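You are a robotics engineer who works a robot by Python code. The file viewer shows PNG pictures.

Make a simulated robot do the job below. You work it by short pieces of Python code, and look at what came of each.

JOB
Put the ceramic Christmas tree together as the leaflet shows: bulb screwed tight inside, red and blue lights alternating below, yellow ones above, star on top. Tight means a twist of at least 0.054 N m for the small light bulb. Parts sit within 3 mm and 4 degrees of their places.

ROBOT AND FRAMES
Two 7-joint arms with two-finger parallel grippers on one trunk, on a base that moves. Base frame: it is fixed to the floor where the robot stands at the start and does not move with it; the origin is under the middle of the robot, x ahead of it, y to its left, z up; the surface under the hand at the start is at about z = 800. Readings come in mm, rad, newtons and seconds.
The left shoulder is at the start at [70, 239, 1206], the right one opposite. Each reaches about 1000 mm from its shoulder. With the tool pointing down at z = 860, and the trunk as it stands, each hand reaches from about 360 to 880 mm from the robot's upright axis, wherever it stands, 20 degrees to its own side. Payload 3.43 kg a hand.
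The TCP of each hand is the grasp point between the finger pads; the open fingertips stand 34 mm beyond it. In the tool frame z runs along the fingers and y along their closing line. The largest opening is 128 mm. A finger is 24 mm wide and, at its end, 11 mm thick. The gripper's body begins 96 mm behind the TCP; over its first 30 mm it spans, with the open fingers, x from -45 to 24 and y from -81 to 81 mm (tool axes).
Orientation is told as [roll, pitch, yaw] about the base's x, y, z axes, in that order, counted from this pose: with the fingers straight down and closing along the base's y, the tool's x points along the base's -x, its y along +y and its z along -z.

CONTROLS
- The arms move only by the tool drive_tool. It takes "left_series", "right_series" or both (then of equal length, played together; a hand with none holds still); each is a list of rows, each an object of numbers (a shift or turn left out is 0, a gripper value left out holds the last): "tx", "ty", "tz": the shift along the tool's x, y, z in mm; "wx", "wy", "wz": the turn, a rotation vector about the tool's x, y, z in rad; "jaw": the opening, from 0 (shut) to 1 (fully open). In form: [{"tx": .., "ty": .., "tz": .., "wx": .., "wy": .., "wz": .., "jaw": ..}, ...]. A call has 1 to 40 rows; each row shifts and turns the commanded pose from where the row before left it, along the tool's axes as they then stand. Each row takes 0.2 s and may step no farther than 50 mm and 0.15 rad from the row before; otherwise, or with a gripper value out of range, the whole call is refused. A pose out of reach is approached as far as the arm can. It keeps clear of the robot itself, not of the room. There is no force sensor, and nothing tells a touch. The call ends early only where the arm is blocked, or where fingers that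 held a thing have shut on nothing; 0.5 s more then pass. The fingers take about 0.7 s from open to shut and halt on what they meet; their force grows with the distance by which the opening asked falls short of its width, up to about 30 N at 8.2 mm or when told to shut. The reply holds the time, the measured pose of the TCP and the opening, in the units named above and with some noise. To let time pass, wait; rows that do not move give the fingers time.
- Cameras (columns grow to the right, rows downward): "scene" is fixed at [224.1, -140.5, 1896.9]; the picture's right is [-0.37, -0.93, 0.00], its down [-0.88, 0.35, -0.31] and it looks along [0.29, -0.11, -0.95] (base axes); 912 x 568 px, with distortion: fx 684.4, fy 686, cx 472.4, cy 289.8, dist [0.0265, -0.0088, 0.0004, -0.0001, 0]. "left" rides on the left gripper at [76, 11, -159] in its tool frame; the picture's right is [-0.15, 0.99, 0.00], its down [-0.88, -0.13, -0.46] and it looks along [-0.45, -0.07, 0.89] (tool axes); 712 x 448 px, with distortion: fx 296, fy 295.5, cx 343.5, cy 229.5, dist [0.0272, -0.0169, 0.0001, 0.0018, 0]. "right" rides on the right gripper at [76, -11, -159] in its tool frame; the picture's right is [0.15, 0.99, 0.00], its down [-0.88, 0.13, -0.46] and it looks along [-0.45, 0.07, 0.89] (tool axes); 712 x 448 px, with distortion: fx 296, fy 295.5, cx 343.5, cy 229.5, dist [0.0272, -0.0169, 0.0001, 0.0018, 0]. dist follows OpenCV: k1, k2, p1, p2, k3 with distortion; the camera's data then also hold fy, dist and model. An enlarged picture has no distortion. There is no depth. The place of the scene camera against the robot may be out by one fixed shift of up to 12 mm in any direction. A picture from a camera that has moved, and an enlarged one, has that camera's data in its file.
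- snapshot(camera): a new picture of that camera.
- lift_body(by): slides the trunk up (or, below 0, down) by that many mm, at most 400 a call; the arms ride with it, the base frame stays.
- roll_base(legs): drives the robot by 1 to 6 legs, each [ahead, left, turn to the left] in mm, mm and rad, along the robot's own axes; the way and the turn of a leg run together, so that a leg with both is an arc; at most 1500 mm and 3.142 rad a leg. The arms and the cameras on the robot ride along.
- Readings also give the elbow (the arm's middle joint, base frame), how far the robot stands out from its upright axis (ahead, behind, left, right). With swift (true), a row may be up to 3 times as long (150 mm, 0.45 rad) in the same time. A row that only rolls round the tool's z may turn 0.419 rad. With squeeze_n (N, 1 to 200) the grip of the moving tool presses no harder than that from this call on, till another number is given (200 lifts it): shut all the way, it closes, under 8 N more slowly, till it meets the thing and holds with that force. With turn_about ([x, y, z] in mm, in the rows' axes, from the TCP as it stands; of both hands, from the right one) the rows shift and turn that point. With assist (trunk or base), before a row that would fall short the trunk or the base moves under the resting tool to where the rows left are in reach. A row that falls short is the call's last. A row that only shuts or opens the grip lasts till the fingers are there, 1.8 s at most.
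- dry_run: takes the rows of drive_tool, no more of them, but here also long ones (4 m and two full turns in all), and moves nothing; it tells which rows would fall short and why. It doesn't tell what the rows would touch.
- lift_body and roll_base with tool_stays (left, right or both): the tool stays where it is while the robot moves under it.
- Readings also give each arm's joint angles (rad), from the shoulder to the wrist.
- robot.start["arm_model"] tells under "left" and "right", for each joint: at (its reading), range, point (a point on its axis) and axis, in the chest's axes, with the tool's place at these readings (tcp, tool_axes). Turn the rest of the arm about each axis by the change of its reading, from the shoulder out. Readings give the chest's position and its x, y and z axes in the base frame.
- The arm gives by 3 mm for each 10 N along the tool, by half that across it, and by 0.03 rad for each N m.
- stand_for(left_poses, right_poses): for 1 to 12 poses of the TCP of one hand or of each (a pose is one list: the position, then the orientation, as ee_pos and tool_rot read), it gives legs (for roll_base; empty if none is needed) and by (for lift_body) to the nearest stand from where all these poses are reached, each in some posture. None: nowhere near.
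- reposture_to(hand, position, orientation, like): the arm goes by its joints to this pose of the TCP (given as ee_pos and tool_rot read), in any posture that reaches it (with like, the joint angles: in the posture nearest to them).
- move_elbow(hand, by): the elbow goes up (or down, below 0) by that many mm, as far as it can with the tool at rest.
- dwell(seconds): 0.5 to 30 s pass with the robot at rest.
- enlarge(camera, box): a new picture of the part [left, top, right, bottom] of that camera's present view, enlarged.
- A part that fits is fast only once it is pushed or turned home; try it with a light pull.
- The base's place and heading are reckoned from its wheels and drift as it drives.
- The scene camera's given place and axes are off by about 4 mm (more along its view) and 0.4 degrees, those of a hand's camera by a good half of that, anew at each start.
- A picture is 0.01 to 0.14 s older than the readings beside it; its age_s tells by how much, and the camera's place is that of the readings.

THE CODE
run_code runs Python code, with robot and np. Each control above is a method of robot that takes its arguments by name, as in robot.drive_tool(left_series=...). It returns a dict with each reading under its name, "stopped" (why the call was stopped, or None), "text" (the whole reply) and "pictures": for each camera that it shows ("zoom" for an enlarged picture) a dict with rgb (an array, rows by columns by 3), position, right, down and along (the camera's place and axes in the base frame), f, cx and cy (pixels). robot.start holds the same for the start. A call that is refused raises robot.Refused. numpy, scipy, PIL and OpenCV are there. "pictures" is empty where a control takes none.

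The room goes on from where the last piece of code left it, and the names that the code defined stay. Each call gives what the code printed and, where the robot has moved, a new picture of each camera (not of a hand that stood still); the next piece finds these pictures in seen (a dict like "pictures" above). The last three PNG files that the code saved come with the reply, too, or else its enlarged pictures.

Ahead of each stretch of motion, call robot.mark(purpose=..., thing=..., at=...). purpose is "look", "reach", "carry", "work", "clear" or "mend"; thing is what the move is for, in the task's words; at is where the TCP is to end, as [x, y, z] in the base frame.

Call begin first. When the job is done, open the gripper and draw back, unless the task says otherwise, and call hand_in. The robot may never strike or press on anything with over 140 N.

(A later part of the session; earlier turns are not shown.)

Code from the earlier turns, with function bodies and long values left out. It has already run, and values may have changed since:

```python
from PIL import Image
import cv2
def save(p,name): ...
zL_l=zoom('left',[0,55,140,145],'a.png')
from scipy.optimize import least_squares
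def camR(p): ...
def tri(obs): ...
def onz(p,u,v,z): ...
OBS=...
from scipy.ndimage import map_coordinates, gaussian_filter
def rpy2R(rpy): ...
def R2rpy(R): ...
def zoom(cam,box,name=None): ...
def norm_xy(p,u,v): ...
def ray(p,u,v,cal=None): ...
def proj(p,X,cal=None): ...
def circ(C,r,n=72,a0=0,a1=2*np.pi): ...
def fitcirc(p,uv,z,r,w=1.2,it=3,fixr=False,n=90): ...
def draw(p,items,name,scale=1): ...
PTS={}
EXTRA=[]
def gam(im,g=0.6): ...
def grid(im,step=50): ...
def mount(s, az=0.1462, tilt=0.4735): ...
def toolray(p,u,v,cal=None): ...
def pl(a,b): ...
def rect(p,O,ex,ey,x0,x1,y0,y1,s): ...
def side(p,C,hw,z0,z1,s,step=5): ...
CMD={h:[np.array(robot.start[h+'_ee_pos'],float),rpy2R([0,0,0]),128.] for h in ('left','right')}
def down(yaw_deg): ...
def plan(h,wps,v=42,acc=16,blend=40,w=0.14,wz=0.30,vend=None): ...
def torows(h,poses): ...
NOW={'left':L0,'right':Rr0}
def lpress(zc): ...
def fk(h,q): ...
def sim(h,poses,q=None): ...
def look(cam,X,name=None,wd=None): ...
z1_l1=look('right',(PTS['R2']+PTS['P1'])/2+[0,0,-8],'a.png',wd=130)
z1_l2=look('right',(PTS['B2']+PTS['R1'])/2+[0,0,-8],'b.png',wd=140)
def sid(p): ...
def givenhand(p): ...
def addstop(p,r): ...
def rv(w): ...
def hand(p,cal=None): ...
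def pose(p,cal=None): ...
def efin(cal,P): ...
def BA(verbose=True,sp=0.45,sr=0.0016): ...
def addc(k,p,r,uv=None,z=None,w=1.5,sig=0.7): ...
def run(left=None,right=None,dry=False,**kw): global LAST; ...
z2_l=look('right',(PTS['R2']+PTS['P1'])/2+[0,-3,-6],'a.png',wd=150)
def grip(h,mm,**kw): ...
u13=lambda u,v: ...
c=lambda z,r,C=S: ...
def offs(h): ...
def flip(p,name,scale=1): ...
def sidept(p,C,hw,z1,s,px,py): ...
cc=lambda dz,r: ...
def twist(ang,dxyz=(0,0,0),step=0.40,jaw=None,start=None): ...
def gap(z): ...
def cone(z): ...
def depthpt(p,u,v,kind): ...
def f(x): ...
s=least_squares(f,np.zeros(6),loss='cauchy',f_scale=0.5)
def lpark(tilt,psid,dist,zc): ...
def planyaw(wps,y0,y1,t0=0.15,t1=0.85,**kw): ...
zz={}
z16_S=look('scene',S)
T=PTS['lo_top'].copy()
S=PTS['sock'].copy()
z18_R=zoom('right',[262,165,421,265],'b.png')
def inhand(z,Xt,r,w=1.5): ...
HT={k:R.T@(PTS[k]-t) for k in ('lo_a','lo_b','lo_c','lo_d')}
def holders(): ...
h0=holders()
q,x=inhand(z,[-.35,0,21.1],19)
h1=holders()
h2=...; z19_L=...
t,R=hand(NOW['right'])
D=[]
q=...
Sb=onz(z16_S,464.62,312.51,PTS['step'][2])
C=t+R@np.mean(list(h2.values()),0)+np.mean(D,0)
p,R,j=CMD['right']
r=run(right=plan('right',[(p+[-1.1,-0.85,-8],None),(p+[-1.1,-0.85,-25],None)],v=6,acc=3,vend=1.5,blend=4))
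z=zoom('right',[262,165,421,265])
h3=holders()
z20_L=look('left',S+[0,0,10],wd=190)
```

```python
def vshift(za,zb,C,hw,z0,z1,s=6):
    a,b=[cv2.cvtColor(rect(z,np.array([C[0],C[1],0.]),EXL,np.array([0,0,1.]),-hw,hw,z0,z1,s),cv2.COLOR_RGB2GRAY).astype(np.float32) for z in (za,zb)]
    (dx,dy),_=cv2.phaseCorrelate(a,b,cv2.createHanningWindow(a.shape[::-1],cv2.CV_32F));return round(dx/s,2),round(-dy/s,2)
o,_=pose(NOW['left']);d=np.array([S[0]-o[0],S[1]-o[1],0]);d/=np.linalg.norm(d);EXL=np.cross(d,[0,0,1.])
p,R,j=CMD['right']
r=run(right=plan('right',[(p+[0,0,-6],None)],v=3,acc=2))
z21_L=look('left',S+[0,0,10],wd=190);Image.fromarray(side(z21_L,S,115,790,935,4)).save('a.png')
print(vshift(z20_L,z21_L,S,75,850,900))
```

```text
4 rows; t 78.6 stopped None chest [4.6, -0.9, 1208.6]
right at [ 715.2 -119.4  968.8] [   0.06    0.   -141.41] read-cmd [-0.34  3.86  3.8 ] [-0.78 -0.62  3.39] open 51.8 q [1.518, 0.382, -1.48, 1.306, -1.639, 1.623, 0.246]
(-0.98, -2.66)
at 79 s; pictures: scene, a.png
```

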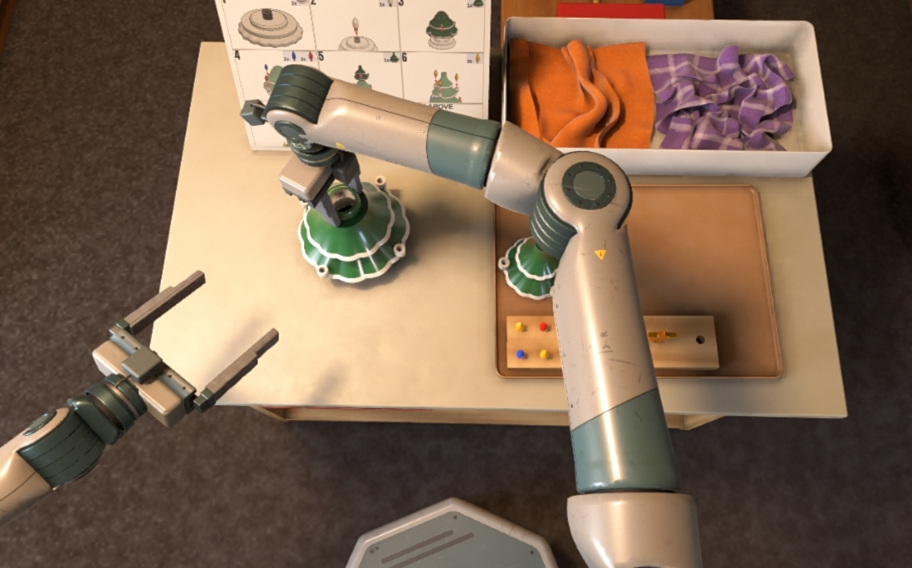

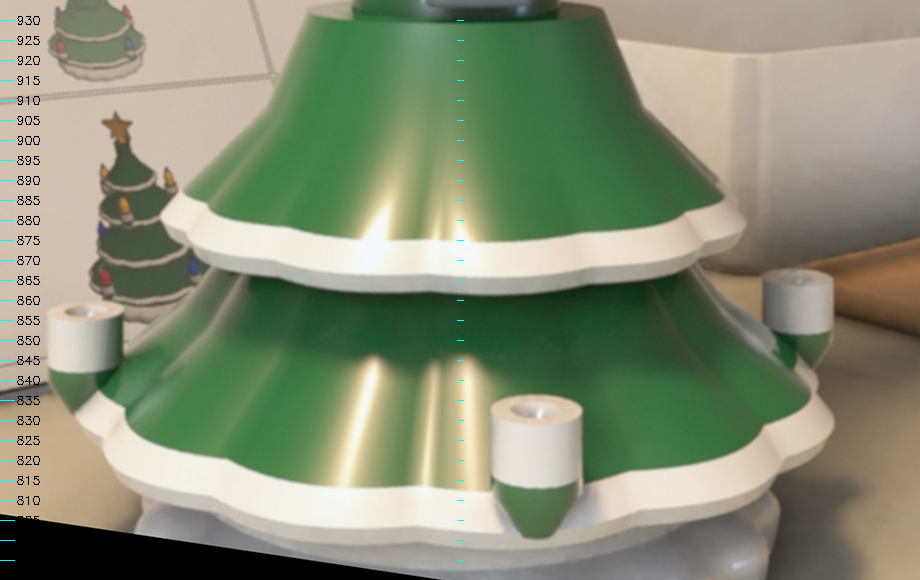

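```python
print(inhand(zoom('right',[262,165,421,265]),[-.35,0,21.1],19))
robot.mark(purpose='clear',thing='lower tier of the tree',at=[float(S[0]),float(S[1]),1005.])
r=grip('right',66)
t,R=hand(NOW['right'])
HN={'H40':'lo_a','H130':'lo_b','H220':'lo_c','H310':'lo_d'}
for k,o in HN.items():
    PTS[k]=np.array([S[0],S[1],0])+(PTS[o]-T)*[1,1,0]+[0,0,860];OBS[k]=[]
    addc(k,look('right',PTS[k]),9.05,w=2.5)
    addc(k,look('scene',PTS[k]),9.05,w=2.0)
    if k!='H310':
        zz[k]=look('left',PTS[k])
PTS['neck']=np.array([S[0],S[1],948.8]);OBS['neck']=[];addc('neck',look('right',PTS['neck'],wd=130),18.9,w=2)
im=[]
for k in ('H40','H130','H220'):
    draw(zz[k],[circ(PTS[k],9.05,16)],'t.png',3);im.append(np.array(Image.open('t.png'))[524:824,800:1400])
Image.fromarray(np.vstack(im)).save('t.png')
Lp=PTS['B2'];p,R,j=CMD['right'];OT=np.array([-1.8,1.8,-0.8])
robot.mark(purpose='reach',thing='blue light',at=[float(Lp[0]),float(Lp[1]),856.])
r=run(right=plan('right',[([p[0],p[1],1025],None,66),(np.array([Lp[0],Lp[1],960])-OT,down(-140.25),28),(np.array([Lp[0],Lp[1],886])-OT,None)],blend=[30,60],acc=12,vend=8))
z22_R=look('right',Lp+[0,0,-12],'a.png')
```

```text
((array([352.55, 216.33]), np.float64(19.150431493302346), 0.03191571230487433, 0.8888888888888888), array([-0.37,  0.01, 21.1 ]))
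1 rows; t 79.1 stopped None chest [4.6, -1.0, 1208.4]
right at [ 713.6 -121.1  966.1] [   0.06   -0.11 -141.41] read-cmd [-1.94  2.16  1.1 ] [-2.03  0.94  3.39] open 65.7 q [1.515, 0.382, -1.482, 1.306, -1.641, 1.62, 0.246]
circle H40 right [354.42 227.  ] r 9.02 0.03 1.0
circle H40 scene [453.52 284.87] r 8.43 0.18 0.51
circle H130 right [356.   226.13] r 9.01 0.03 0.97
circle H130 scene [455.47 281.98] r 9.05 0.06 0.93
circle H220 right [355.98 229.95] r 9.03 0.06 0.78
circle H220 scene [456.76 281.12] r 9.07 0.06 0.87
circle H310 right [357.73 229.92] r 9.02 0.03 1.0
circle H310 scene [454.58 284.97] r 9.01 0.04 0.96
circle neck right [355.16 226.8 ] r 19.08 0.03 0.92
16 rows; t 83.5 stopped None chest [4.2, -0.2, 1210.7]
right at [ 420.1 -296.   885.9] [  -0.11    0.11 -140.37] read-cmd [-1.63  3.1  -0.9 ] [ 2.82 -0.26 -2.17] open 29.4 q [1.306, 1.103, -1.545, 2.361, -1.806, 1.504, 0.572]
at 83 s; pictures: scene, right, t.png, a.png
```

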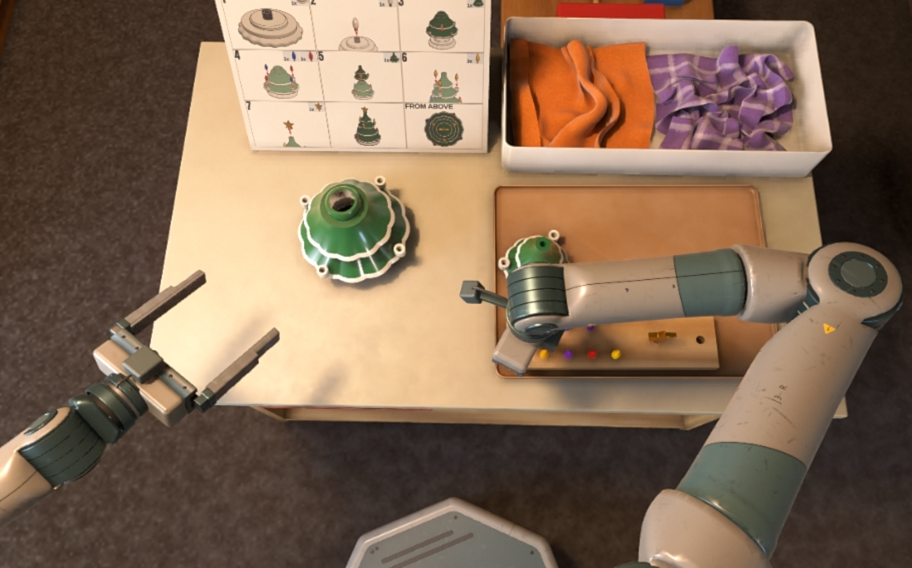

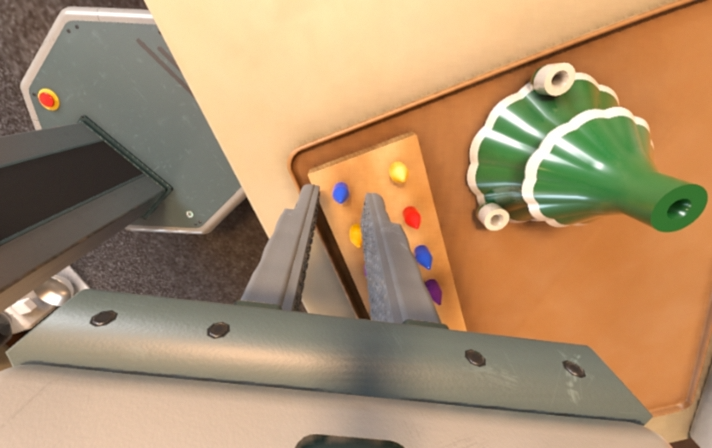

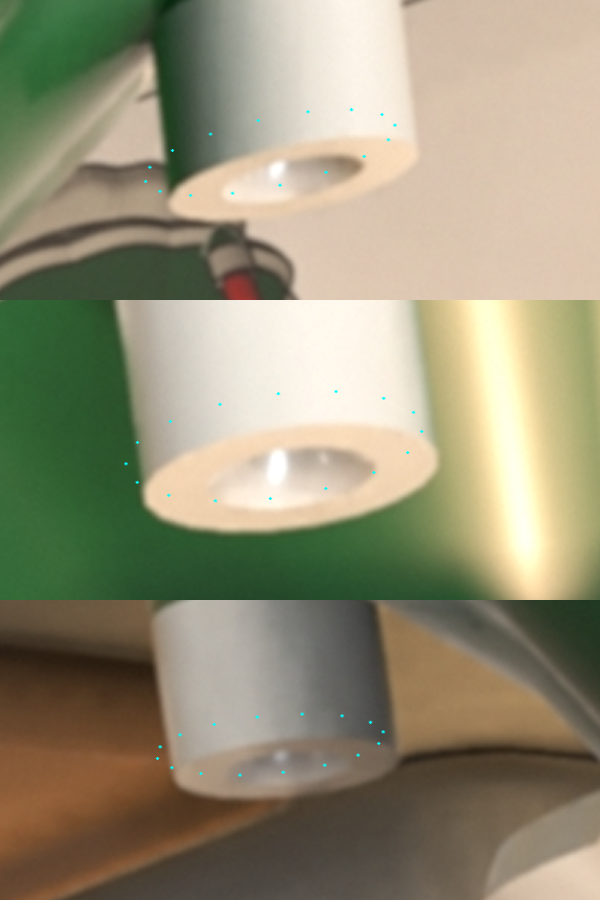

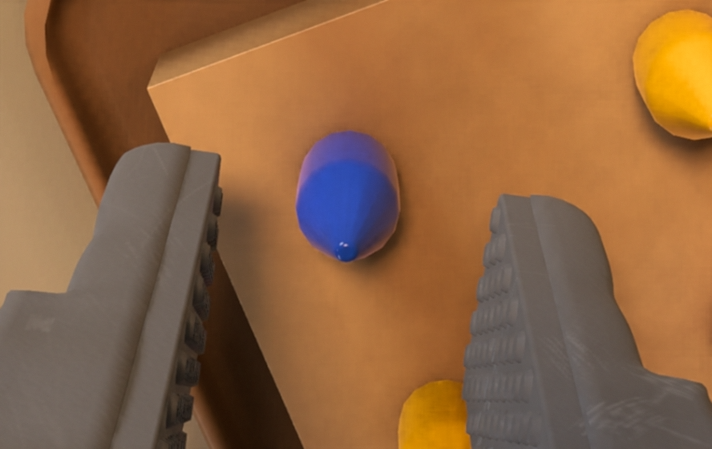

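```python
OBS['H40'].pop()
for k,(x,y) in {'H40':(293,178),'H130':(291,178),'H220':(286,169)}.items(): OBS[k].append((zz[k],(800+x+.5)/3-.5,(524+y+.5)/3-.5))
z22_S=look('scene',S+[0,0,30],wd=190)
addc('H40',z22_S,9.05,w=2);addc('neck',z22_S,19,w=2)
for k,rr in (('up_a',9.05),('up_b',9.05),('up_top',12)): addc(k,look('right',PTS[k]),rr,w=2.2)
OBS['B2'].append((z22_R,345,251));OBS['blk1'].append((z22_R,148,89))
HK=['H40','H130','H220','H310']
EXTRA.append(lambda cal,P:np.r_[(np.array([P[k][2] for k in HK[1:]])-P['H40'][2])/0.2,((P['H40']+P['H220'])/2-P['neck'])[:2]/0.2,((P['H130']+P['H310'])/2-P['neck'])[:2]/0.2,
   (np.linalg.norm(P['H40']-P['H220'])-np.linalg.norm(P['lo_a']-P['lo_c']))/0.1,(np.linalg.norm(P['H130']-P['H310'])-np.linalg.norm(P['lo_b']-P['lo_d']))/0.1,(P['neck'][2]-P['H40'][2]-P['lo_top'][2]+P['lo_a'][2])/0.1])
import time;t0=time.time()
BA(HK+['neck','sock','lo_top','lo_a','up_a','up_b','up_top','B2','blk1'],sp=0.7,sr=0.002);print(time.time()-t0)
from scipy.spatial import ConvexHull
PROF=np.array([[0,5.5],[12.5,6.25],[27,1.2]])
def outline(p,X,ax=(0,0,1.),prof=None,n=120):
    prof=PROF if prof is None else prof;ax=np.array(ax,float);ax/=np.linalg.norm(ax);e1=np.cross(ax,[0,1.,0]);e1/=np.linalg.norm(e1);e2=np.cross(ax,e1)
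    a=np.linspace(0,2*np.pi,96,endpoint=False);ring=np.outer(np.cos(a),e1)+np.outer(np.sin(a),e2)
    q=proj(p,np.vstack([X+h*ax+r*ring for h,r in prof]));return ConvexHull(q),q
def edges(p,X,ax=(0,0,1.),prof=None,w=10,n=100):
    if '_g' not in p: p['_g']=gaussian_filter(p['rgb'].astype(float),(1,1,0))
    H,q=outline(p,X,ax,prof);v=q[H.vertices];v=np.vstack([v,v[:1]]);s=np.r_[0,np.cumsum(np.linalg.norm(np.diff(v,axis=0),axis=1))];ss=np.linspace(0,s[-1],n,endpoint=False)
    P=np.stack([np.interp(ss,s,v[:,i]) for i in (0,1)],1);tg=np.roll(P,-1,0)-np.roll(P,1,0);N=np.stack([tg[:,1],-tg[:,0]],1);N/=np.linalg.norm(N,axis=1)[:,None]
    d=np.linspace(-w,w,int(w*6)+1);Q=P[:,None]+N[:,None]*d[None,:,None]
    I=np.stack([map_coordinates(p['_g'][...,c],[Q[...,1],Q[...,0]],order=1,mode='nearest') for c in range(3)],-1)
    G=gaussian_filter(np.linalg.norm(np.gradient(np.sqrt(I+4),axis=1),axis=-1),(0.7,1.5));j=G.argmax(1);ok=(j>0)&(j<len(d)-1)
    return Q[np.arange(n),j][ok]
def sdist(p,E,X,ax=(0,0,1.),prof=None):
    H,_=outline(p,X,ax,prof);return (E@H.equations[:,:2].T+H.equations[:,2]).max(1)
def fitlight(p,X,ax=(0,0,1.),w=14):
    X=np.array(X,float)
    for ww in (w,w*0.6,5,3):
        E=edges(p,X,ax,w=ww);s=least_squares(lambda x:sdist(p,E,np.r_[x,X[2]],ax),X[:2],loss='cauchy',f_scale=1.0,diff_step=1e-5);X[:2]=s.x
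    return X,round(float((abs(s.fun)<1.2).sum()/100),2)
V=[(z22_R,'B2'),(z2_l,'P1'),(z2_l,'B1'),(z1_l2,'B2'),(z1_l1,'P2'),(zL_l,'B2'),(zL_l,'P2')]
Xs=[fitlight(p,PTS[k]-[0,0,27])[0] for p,k in V]
for it in range(2):
    Es=[edges(p,X,w=4) for (p,k),X in zip(V,Xs)]
    def f(x):
        pr=np.array([[0,x[0]],[x[1],x[2]],[x[3],x[4]],[x[5],x[6]]])
        return np.concatenate([sdist(p,E,np.r_[x[7+2*i:9+2*i],Xs[i][2]],prof=pr) for i,((p,k),E) in enumerate(zip(V,Es))])
    s=least_squares(f,np.r_[5.3,4,5.95,12.5,6.25,27,1.2,np.array(Xs)[:,:2].ravel()] if it==0 else s.x,loss='cauchy',f_scale=0.7,diff_step=1e-5);x=s.x
    PROF=np.array([[0,x[0]],[x[1],x[2]],[x[3],x[4]],[x[5],x[6]]]);Xs=[np.r_[x[7+2*i:9+2*i],Xs[i][2]] for i in range(len(V))]
print(PROF,np.median(abs(s.fun)))
X,fr=fitlight(z22_R,PTS['B2']-[0,0,27]);t,R=hand(z22_R);print(X,fr,'hand',t,offs('right'))
H,q=outline(z22_R,X);im=z22_R['rgb'].astype(np.uint8).copy();cv2.polylines(im,[np.round(q[H.vertices]*16).astype(np.int32)],True,(0,255,255),1,cv2.LINE_AA,4);Image.fromarray(im).save('a.png')
```

```text
circle H40 scene [243.64 204.84] r 9.04 0.06 0.79
circle neck scene [420.46 205.64] r 18.84 0.08 0.9
circle up_a right [349.68 217.99] r 8.98 0.03 0.98
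circle up_b right [343.8  216.88] r 8.97 0.03 0.93
circle up_top right [506.5  216.73] r 11.96 0.0 1.0
scene [-5.54  2.45  5.47] [ 0.13  0.12 -0.04] sd [1.52 1.8  1.06]
left [ 0.49 -0.91 -1.31] [ 0.12 -0.04  0.05] sd [0.37 0.4  0.59]
right [ 1.72 -2.35  5.36] [ 0.2  -0.04  0.1 ] sd [0.29 0.33 0.56]
fin [-0.1   0.07 -0.23] [0. 0. 0.] sd [0.09 0.16 0.39]
 stop right 48.9 -read [-0.39  0.89  0.14] [ 0.14 -0.22 -0.  ] -given [ 0.09 -1.69 -0.08] [-2.12  0.23 -1.05]
 stop right 65.5 -read [-0.18 -0.86 -0.16] [ 0.08 -0.29 -0.56] -given [-0.56 -1.9  -0.27] [1.4  1.13 0.25]
 stop left 65.5 -read [ 0.39  0.39 -0.48] [1.28 0.03 1.06] -given [ 0.65  0.78 -0.49] [ 0.47 -1.22  1.48]
 stop right 79.1 -read [0.2  0.18 0.57] [1.68 0.03 1.17] -given [ 0.62 -2.13  1.18] [0.32 1.88 1.65]
 stop left 79.1 -read [-0.03 -0.92 -0.91] [ 0.1   0.55 -1.29] -given [ 1.17 -0.57 -0.9 ] [ 0.09  2.68 -0.44]
 stop right 83.5 -read [ 0.09 -0.98  0.15] [-0.62 -0.06 -0.54] -given [ 1.31 -2.46 -1.63] [-0.15 -0.65  0.36]
up_top [ 550.06 -383.49  913.21] sd [0.3  0.33 0.59] [0.2, 0.2, 0.2, 0.3, 0.1]
up_a [ 494.69 -391.58  832.42] sd [0.3  0.32 0.6 ] [0.3, 0.3, 0.5, 0.1, 0.1, 0.4, 0.2]
up_b [ 570.72 -331.51  832.4 ] sd [0.29 0.32 0.59] [0.2, 0.1, 0.5, 0.5, 0.2]
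sock [ 714.19 -120.16  859.06] sd [0.34 0.36 0.5 ] [0.4, 0.4, 0.4, 0.1, 0.4]
lo_a [ 560.11 -542.42  832.17] sd [0.39 0.41 0.73] [0.4, 0.1, 0.2]
lo_top [ 490.98 -599.98  921.1 ] sd [0.39 0.43 0.71] [0.1, 0.2, 0.1, 0.1]
B2 [ 419.84 -296.94  845.87] sd [0.34 0.37 0.63] [1.2, 0.8, 0.7, 0.6, 0.9]
blk1 [ 408.71 -271.26  818.63] sd [0.38 0.39 0.85] [0.8, 1.7, 0.9, 1.0]
H40 [783.47 -62.83 861.15] sd [0.45 0.43 0.71] [0.3, 0.6, 0.1]
H130 [656.78 -51.3  861.15] sd [0.38 0.39 0.69] [0.3, 0.6, 0.2]
H220 [ 645.2  -178.    861.16] sd [0.37 0.35 0.73] [0.2, 0.4, 0.3]
H310 [ 771.92 -189.56  861.15] sd [0.43 0.4  0.72] [0.1, 0.4]
neck [ 714.39 -120.41  950.08] sd [0.39 0.38 0.72] [0.1, 0.5]
cost 51.7 192
1.9201304912567139
[[ 0.    6.11]
 [ 4.37  6.34]
 [13.03  6.31]
 [26.7   1.22]] 0.29606982954751615
[ 419.96 -297.07  818.87] 0.8 hand [ 420.19 -296.98  886.05] [-1.55  2.12 -0.75]
at 83 s; pictures: a.png
```

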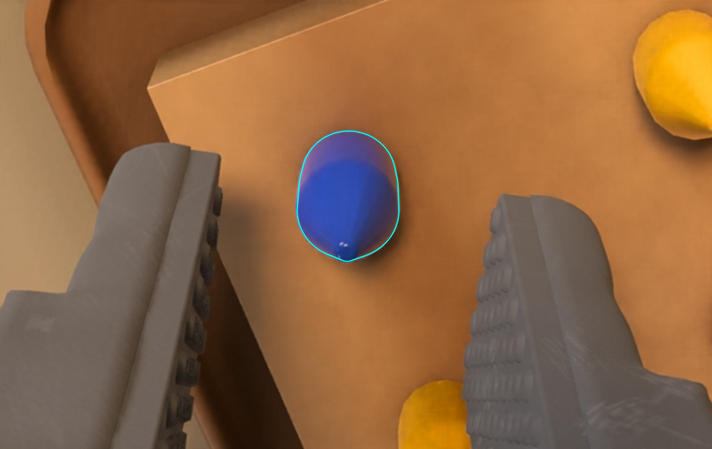

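```python
ZB=818.8
def pick(k,name):
    global INH
    Lp=PTS[k];z=look('right',Lp+[0,0,-12]);X,fr=fitlight(z,np.r_[Lp[:2],ZB]);t,R=hand(z);print('light',X,fr,'hand',t)
    assert fr>0.5 and np.linalg.norm(X[:2]-t[:2])<5
    p,Rc,j=CMD['right'];d=np.r_[X[:2],855.3]-t
    run(right=plan('right',[(p+d*[1,1,0.5],None),(p+d,None)],v=14,acc=8,vend=4,blend=8))
    z=look('right',Lp+[0,0,-12]);X,fr=fitlight(z,np.r_[Lp[:2],ZB]);t,R=hand(z);x=R.T@(X-t);print('in tool',x,fr)
    assert abs(x[0])<2.5 and abs(x[1])<2.5
    r=grip('right',0,squeeze_n=30)
    z=zoom('right',[282,165,401,240]);t,R=hand(z);X,fr=fitlight(z,t+R@(x*[1,0,1]),w=8);INH=R.T@(X-t);print('held',INH,fr)
    assert 9<r['right_opening']<14
    return z
def carry(Hk,name,yaw,zt,via=None):
    Hh=PTS[Hk];p,Rc,j=CMD['right'];Rg=down(yaw);G=Hh-Rg@INH
    robot.mark(purpose='carry',thing=name,at=G.tolist())
    wps=[([p[0],p[1],zt],None)]+(via or [])+[(np.r_[G[:2],zt]-OT,Rg),(G+[0,0,19]-OT,None)]
    path=plan('right',wps,blend=[min(zt-p[2]-35,110)]+[80]*len(via or [])+[min(35,zt-G[2]-19-8)],acc=10,vend=6)
    r=run(right=path,dry=True);assert r['text'].startswith('every row')
    return run(right=path)
z23=pick('B2','blue light');save(z23,'c.png')
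OT=np.array([-1.6,2.2,-0.5])
r=carry('H220','blue light',-140.25,955)
z24_R=zoom('right',[282,155,401,230],'a.png')
z24_L=look('left',PTS['H220']+[0,0,15]);Image.fromarray(side(z24_L,PTS['H220'],35,838,905,11)).save('b.png')
```

```text
light [ 419.94 -297.1   818.8 ] 0.73 hand [ 420.19 -296.98  886.05]
5 rows; t 84.8 stopped None chest [4.2, -0.2, 1210.7]
right at [ 420.4 -297.2  855.8] [  -0.11    0.11 -140.37] read-cmd [-1.09  2.02 -0.25] [ 2.82 -0.26 -2.17] open 29.4 q [1.243, 1.094, -1.569, 2.337, -1.881, 1.466, 0.567]
in tool [ 0.    0.54 37.  ] 0.7
1 rows; t 85.4 stopped None chest [4.2, -0.2, 1210.7]
right at [ 420.3 -296.9  855.9] [  -0.23    0.   -140.37] read-cmd [-1.19  2.32 -0.15] [ 3.08  2.55 -2.18] open 11.6 q [1.244, 1.094, -1.567, 2.337, -1.881, 1.466, 0.567]
held [-0.42  0.02 37.  ] 0.6
15 rows every row is in reach
15 rows; t 89.0 stopped None chest [4.7, 0.2, 1209.6]
right at [ 645.4 -177.1  918. ] [  -0.11    0.   -140.37] read-cmd [-1.71  2.82  0.34] [ 1.54  1.28 -2.18] open 11.5 q [1.438, 0.592, -1.511, 1.628, -1.682, 1.559, 0.344]
at 89 s; pictures: scene, right, c.png, a.png, b.png
```

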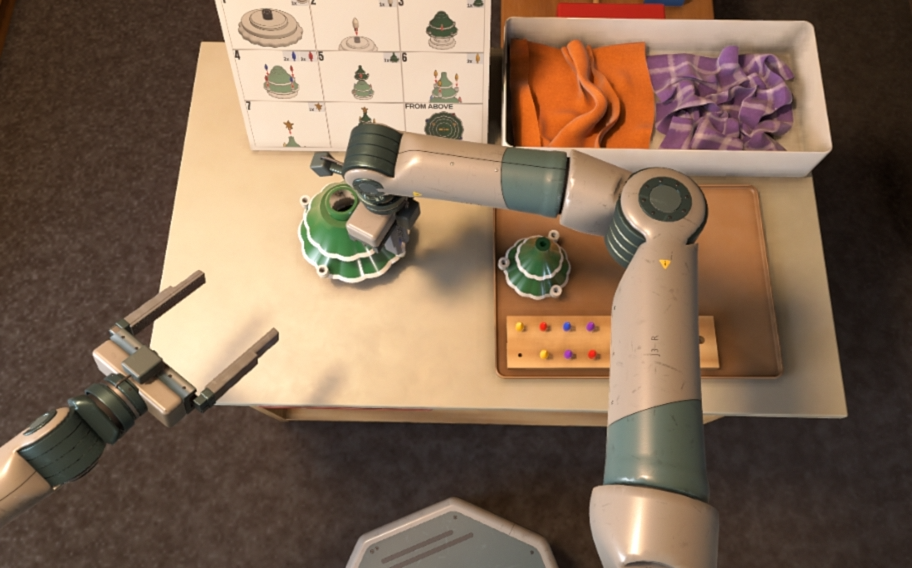

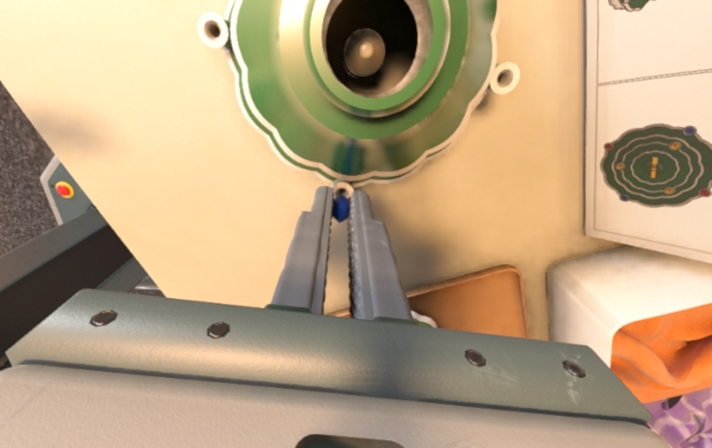

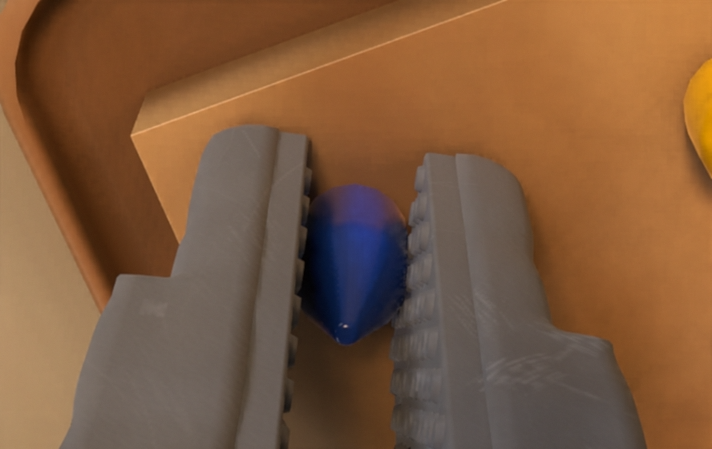

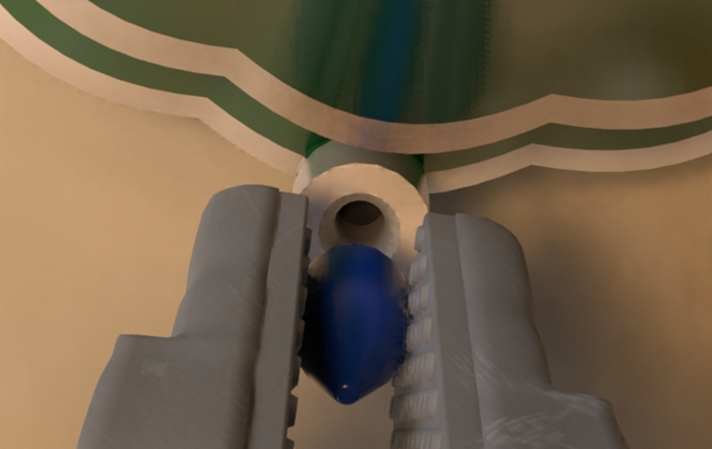

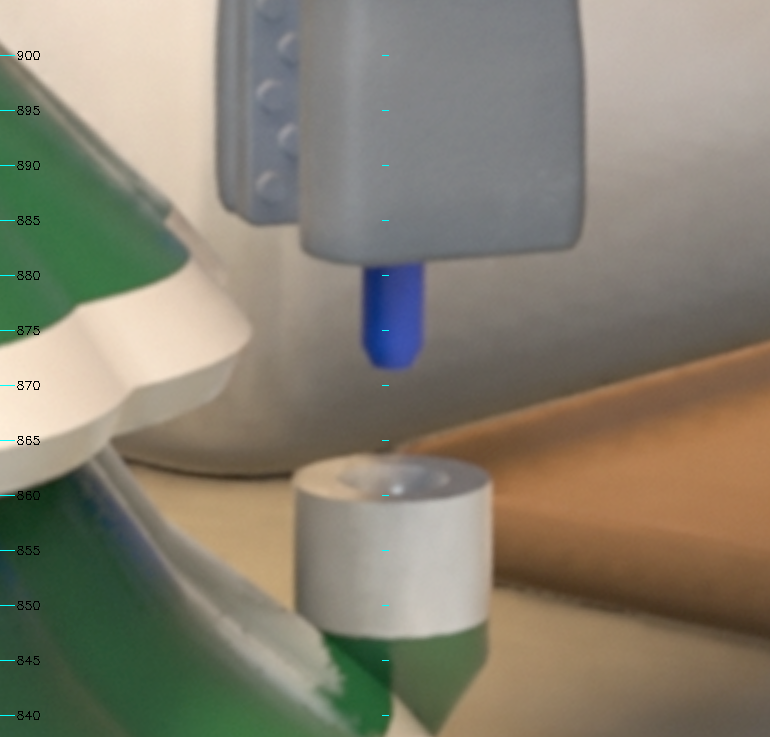

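```python
def align(Hk):
    z=zoom('right',[282,155,401,230]);t,R=hand(z);Hh=PTS[Hk]
    X,fr=fitlight(z,t+R@INH,w=6)
    q=fitcirc(z,proj(z,Hh),Hh[2],4.95,w=1.8,it=4,fixr=True);q2=fitcirc(z,q[0],Hh[2],9.0,w=1.0,it=3,fixr=True)
    Y=onz(z,*q[0],Hh[2]);Y2=onz(z,*q2[0],Hh[2]);L=t+R@INH
    print('light moved in hand',R.T@(X-L),fr,'hole-model',Y-Hh,q[3],Y2-Hh,q2[3],'hole-light',Y-L)
    draw(z,[circ(Y,4.95,24),circ(Y,9,36),np.r_[L[:2],Hh[2]]],'a.png')
    return Y-L
d=align('H220')
assert np.linalg.norm(d[:2])<2.5
p,R,j=CMD['right']
r=run(right=plan('right',[(p+[d[0],d[1],-7],None),(p+d+[0,0,-1.0],None)],v=6,acc=3,vend=1.5,blend=3))
z25_R=zoom('right',[282,155,401,230],'c.png')
z25_L=look('left',PTS['H220']+[0,0,15]);Image.fromarray(side(z25_L,PTS['H220'],35,838,905,11)).save('b.png')
```

```text
light moved in hand [-0.04 -0.03  0.  ] 0.61 hole-model [-0.54 -0.1   0.  ] 0.4 [-0.87  0.4   0.  ] 0.3111111111111111 hole-light [ -0.38  -0.77 -19.84]
7 rows; t 91.0 stopped None chest [4.8, 0.3, 1209.6]
right at [ 644.7 -177.8  896.6] [  -0.11    0.   -140.37] read-cmd [-2.04  2.89 -0.22] [ 1.54  1.28 -2.18] open 11.5 q [1.41, 0.59, -1.524, 1.621, -1.707, 1.531, 0.339]
at 91 s; pictures: scene, right, a.png, c.png, b.png
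```

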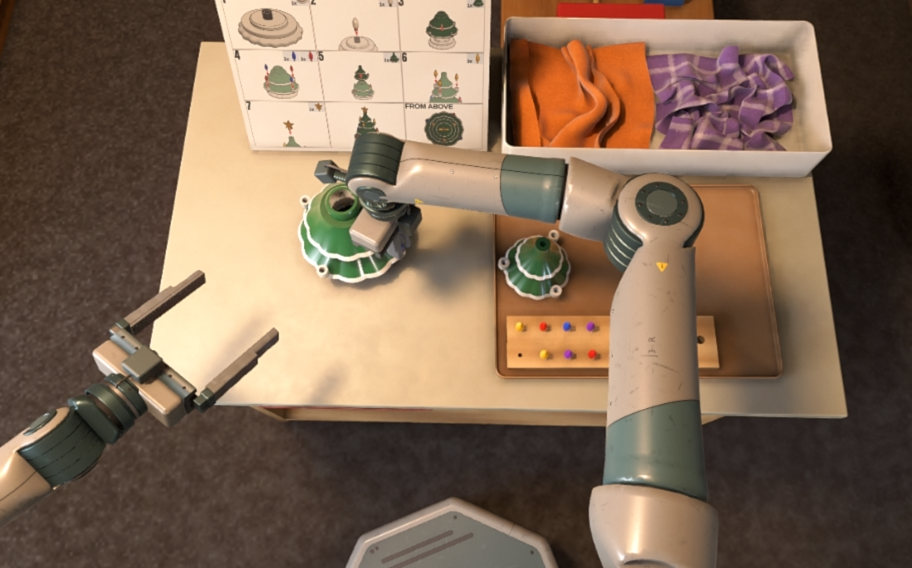

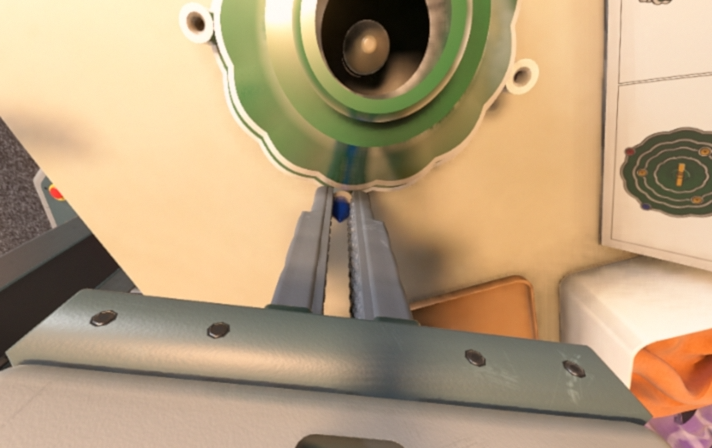

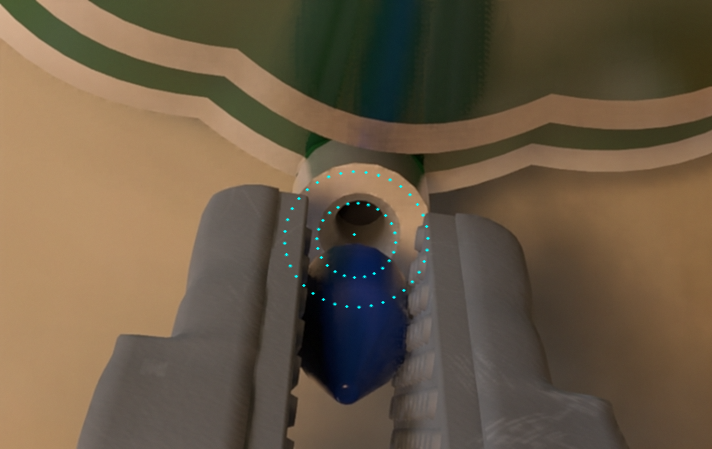

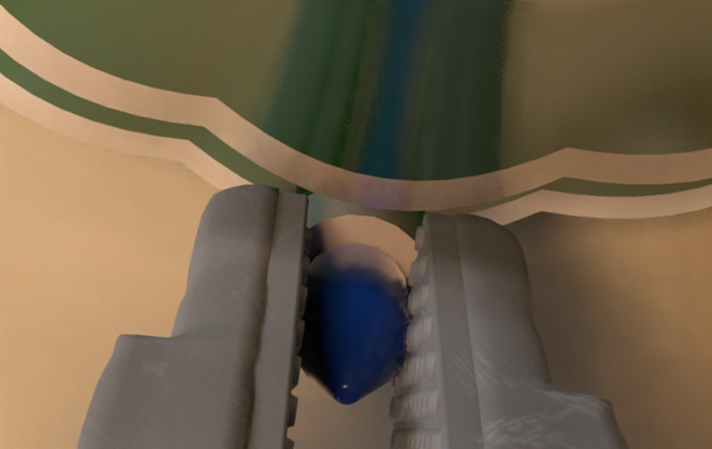

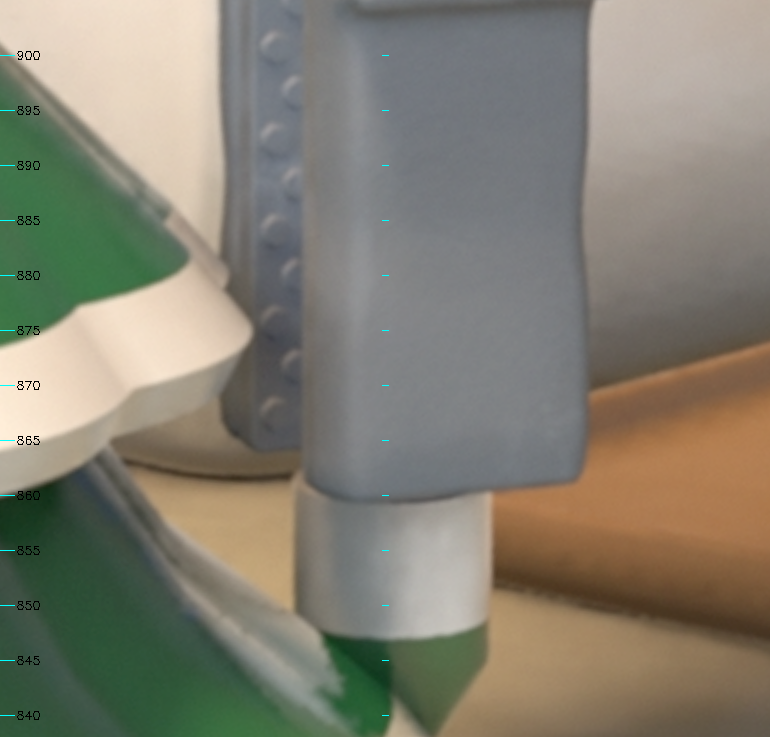

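```python
p,R,j=CMD['right']
robot.mark(purpose='work',thing='blue light (press home)',at=(hand(NOW['right'])[0]-[0,0,1]).tolist())
r=run(right=plan('right',[(p+[0,0,-3.2],None)],v=2,acc=2))
z26_R=zoom('right',[282,155,401,230],'c.png')
z26_L=look('left',PTS['H220']+[0,0,15]);Image.fromarray(side(z26_L,PTS['H220'],35,838,905,11)).save('b.png')
z26_W=look('left',S+[0,0,10],wd=190);Image.fromarray(side(z26_W,S,115,790,935,4)).save('a.png')
```

```text
3 rows; t 91.8 stopped None chest [4.4, 0.7, 1209.7]
right at [ 644.5 -178.1  896.5] [  -0.23    0.23 -140.37] read-cmd [-2.24  2.59  2.88] [ 5.63 -0.52 -2.17] open 11.5 q [1.407, 0.592, -1.522, 1.621, -1.71, 1.527, 0.339]
at 92 s; pictures: scene, c.png, b.png, a.png
```

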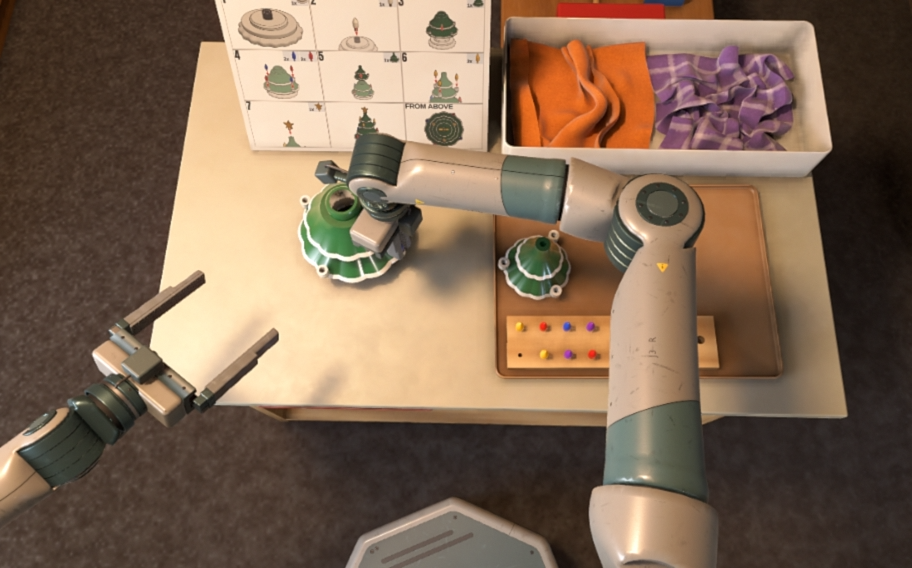

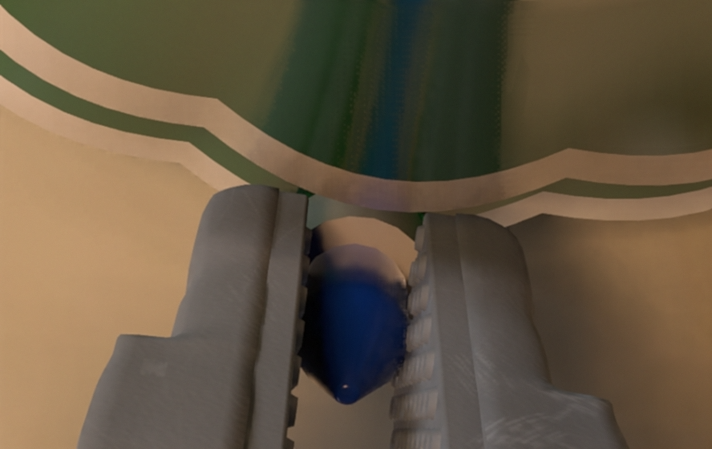

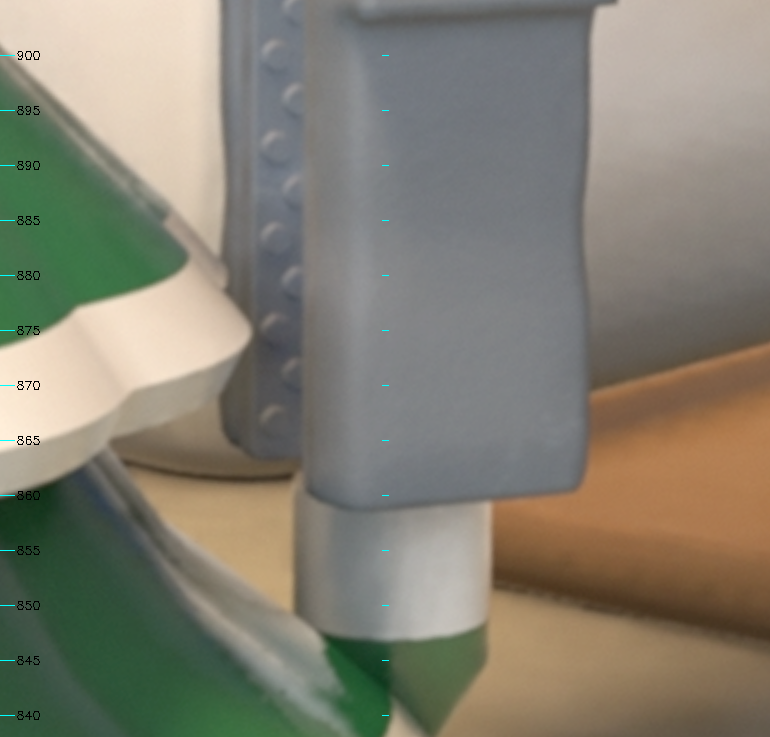

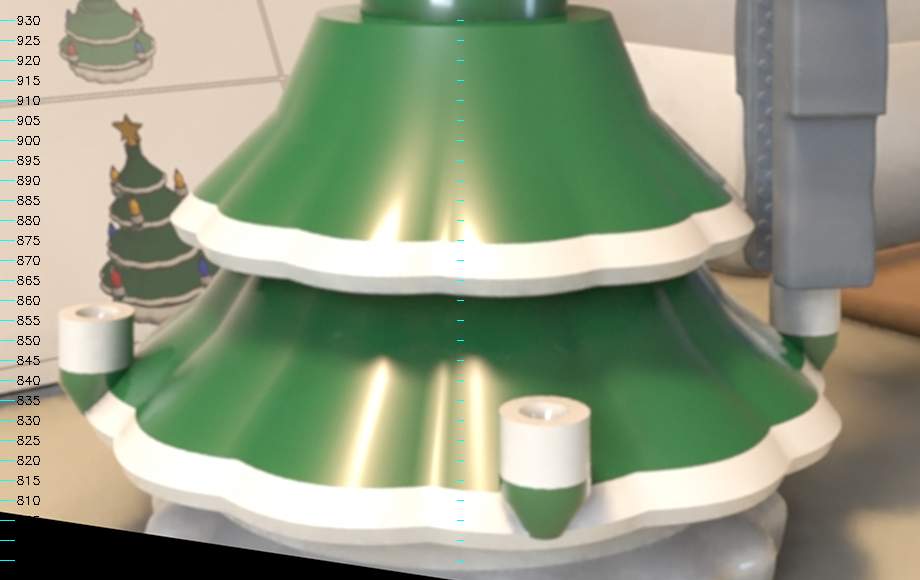

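```python
p,R,j=CMD['right']
r=run(right=plan('right',[(p+[0,0,3.6],None)],v=2,acc=2))
z27_R=zoom('right',[282,155,401,230],'c.png')
z27_L=look('left',PTS['H220']+[0,0,15]);Image.fromarray(side(z27_L,PTS['H220'],35,838,905,11)).save('b.png')
```

```text
3 rows; t 92.7 stopped None chest [4.7, 0.5, 1209.5]
right at [ 644.8 -178.4  896.4] [  -0.23    0.17 -140.43] read-cmd [-1.94  2.29 -0.82] [ 4.99  0.24 -3.17] open 11.5 q [1.408, 0.592, -1.522, 1.62, -1.707, 1.529, 0.337]
at 93 s; pictures: scene, c.png, b.png
```

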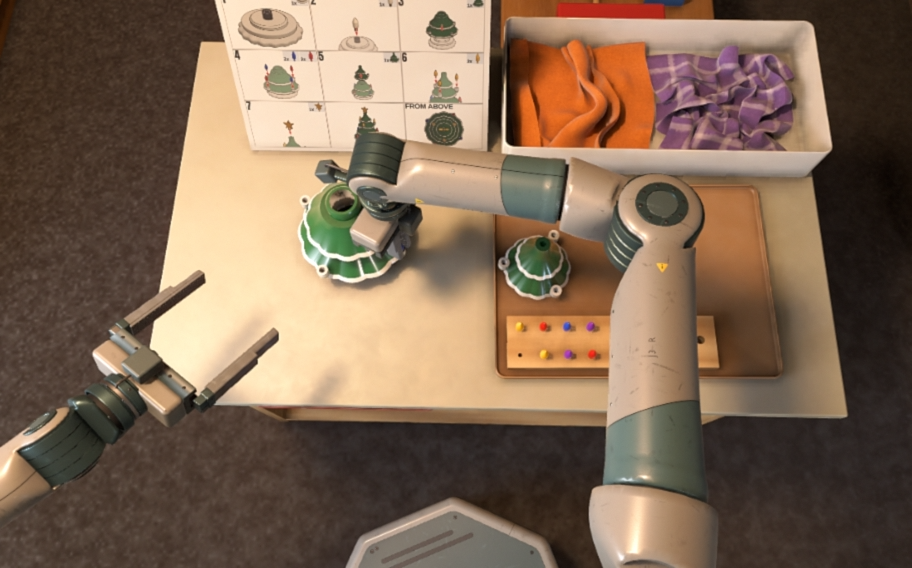

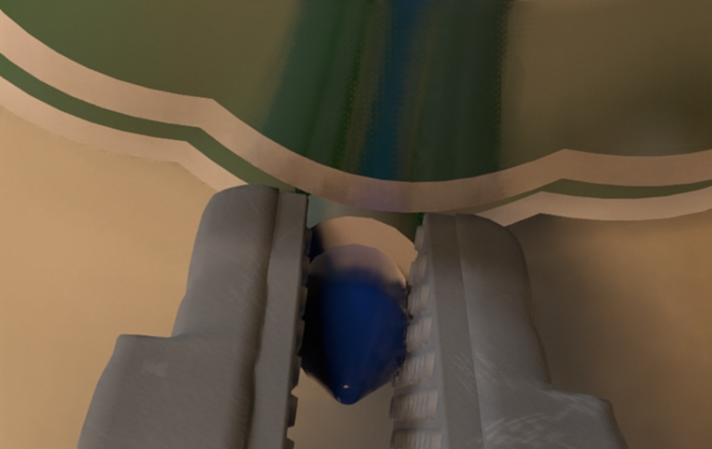

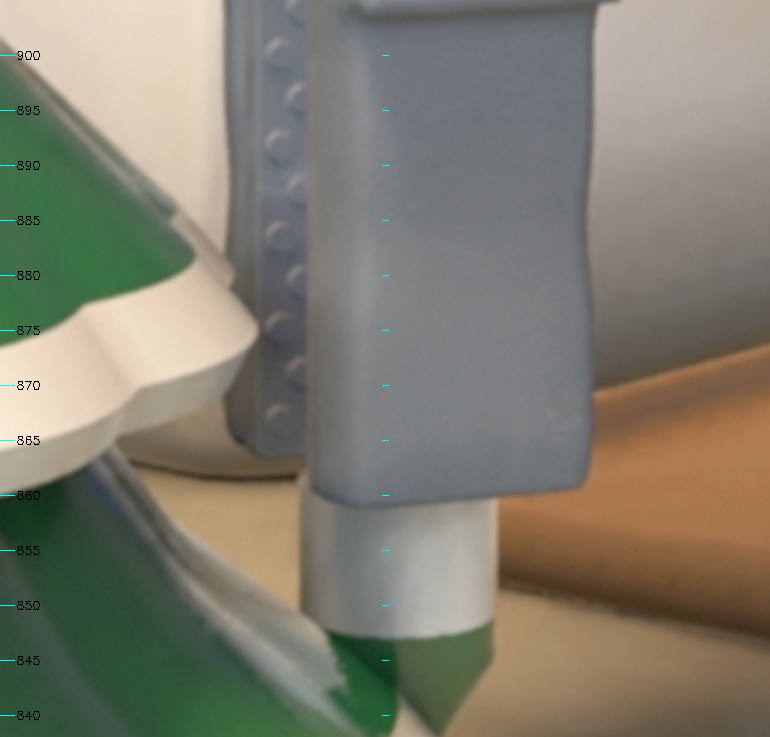

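```python
p,R,j=CMD['right']
r=run(right=plan('right',[(p+[0.3,0.3,1.5],None)],v=2,acc=2))
z28_R=zoom('right',[282,155,401,230],'c.png')
z28_L=look('left',PTS['H220']+[0,0,15]);Image.fromarray(side(z28_L,PTS['H220'],35,838,905,11)).save('b.png')
z28_W=look('left',S+[0,0,10],wd=190);Image.fromarray(side(z28_W,S,115,790,935,4)).save('a.png')
```

```text
2 rows; t 93.2 stopped None chest [4.9, 0.3, 1209.6]
right at [ 645.5 -178.4  898.1] [  -0.11    0.11 -140.49] read-cmd [-1.54  1.99 -0.62] [ 2.82 -0.26 -4.17] open 11.5 q [1.41, 0.59, -1.522, 1.621, -1.709, 1.532, 0.34]
at 93 s; pictures: scene, c.png, b.png, a.png
```

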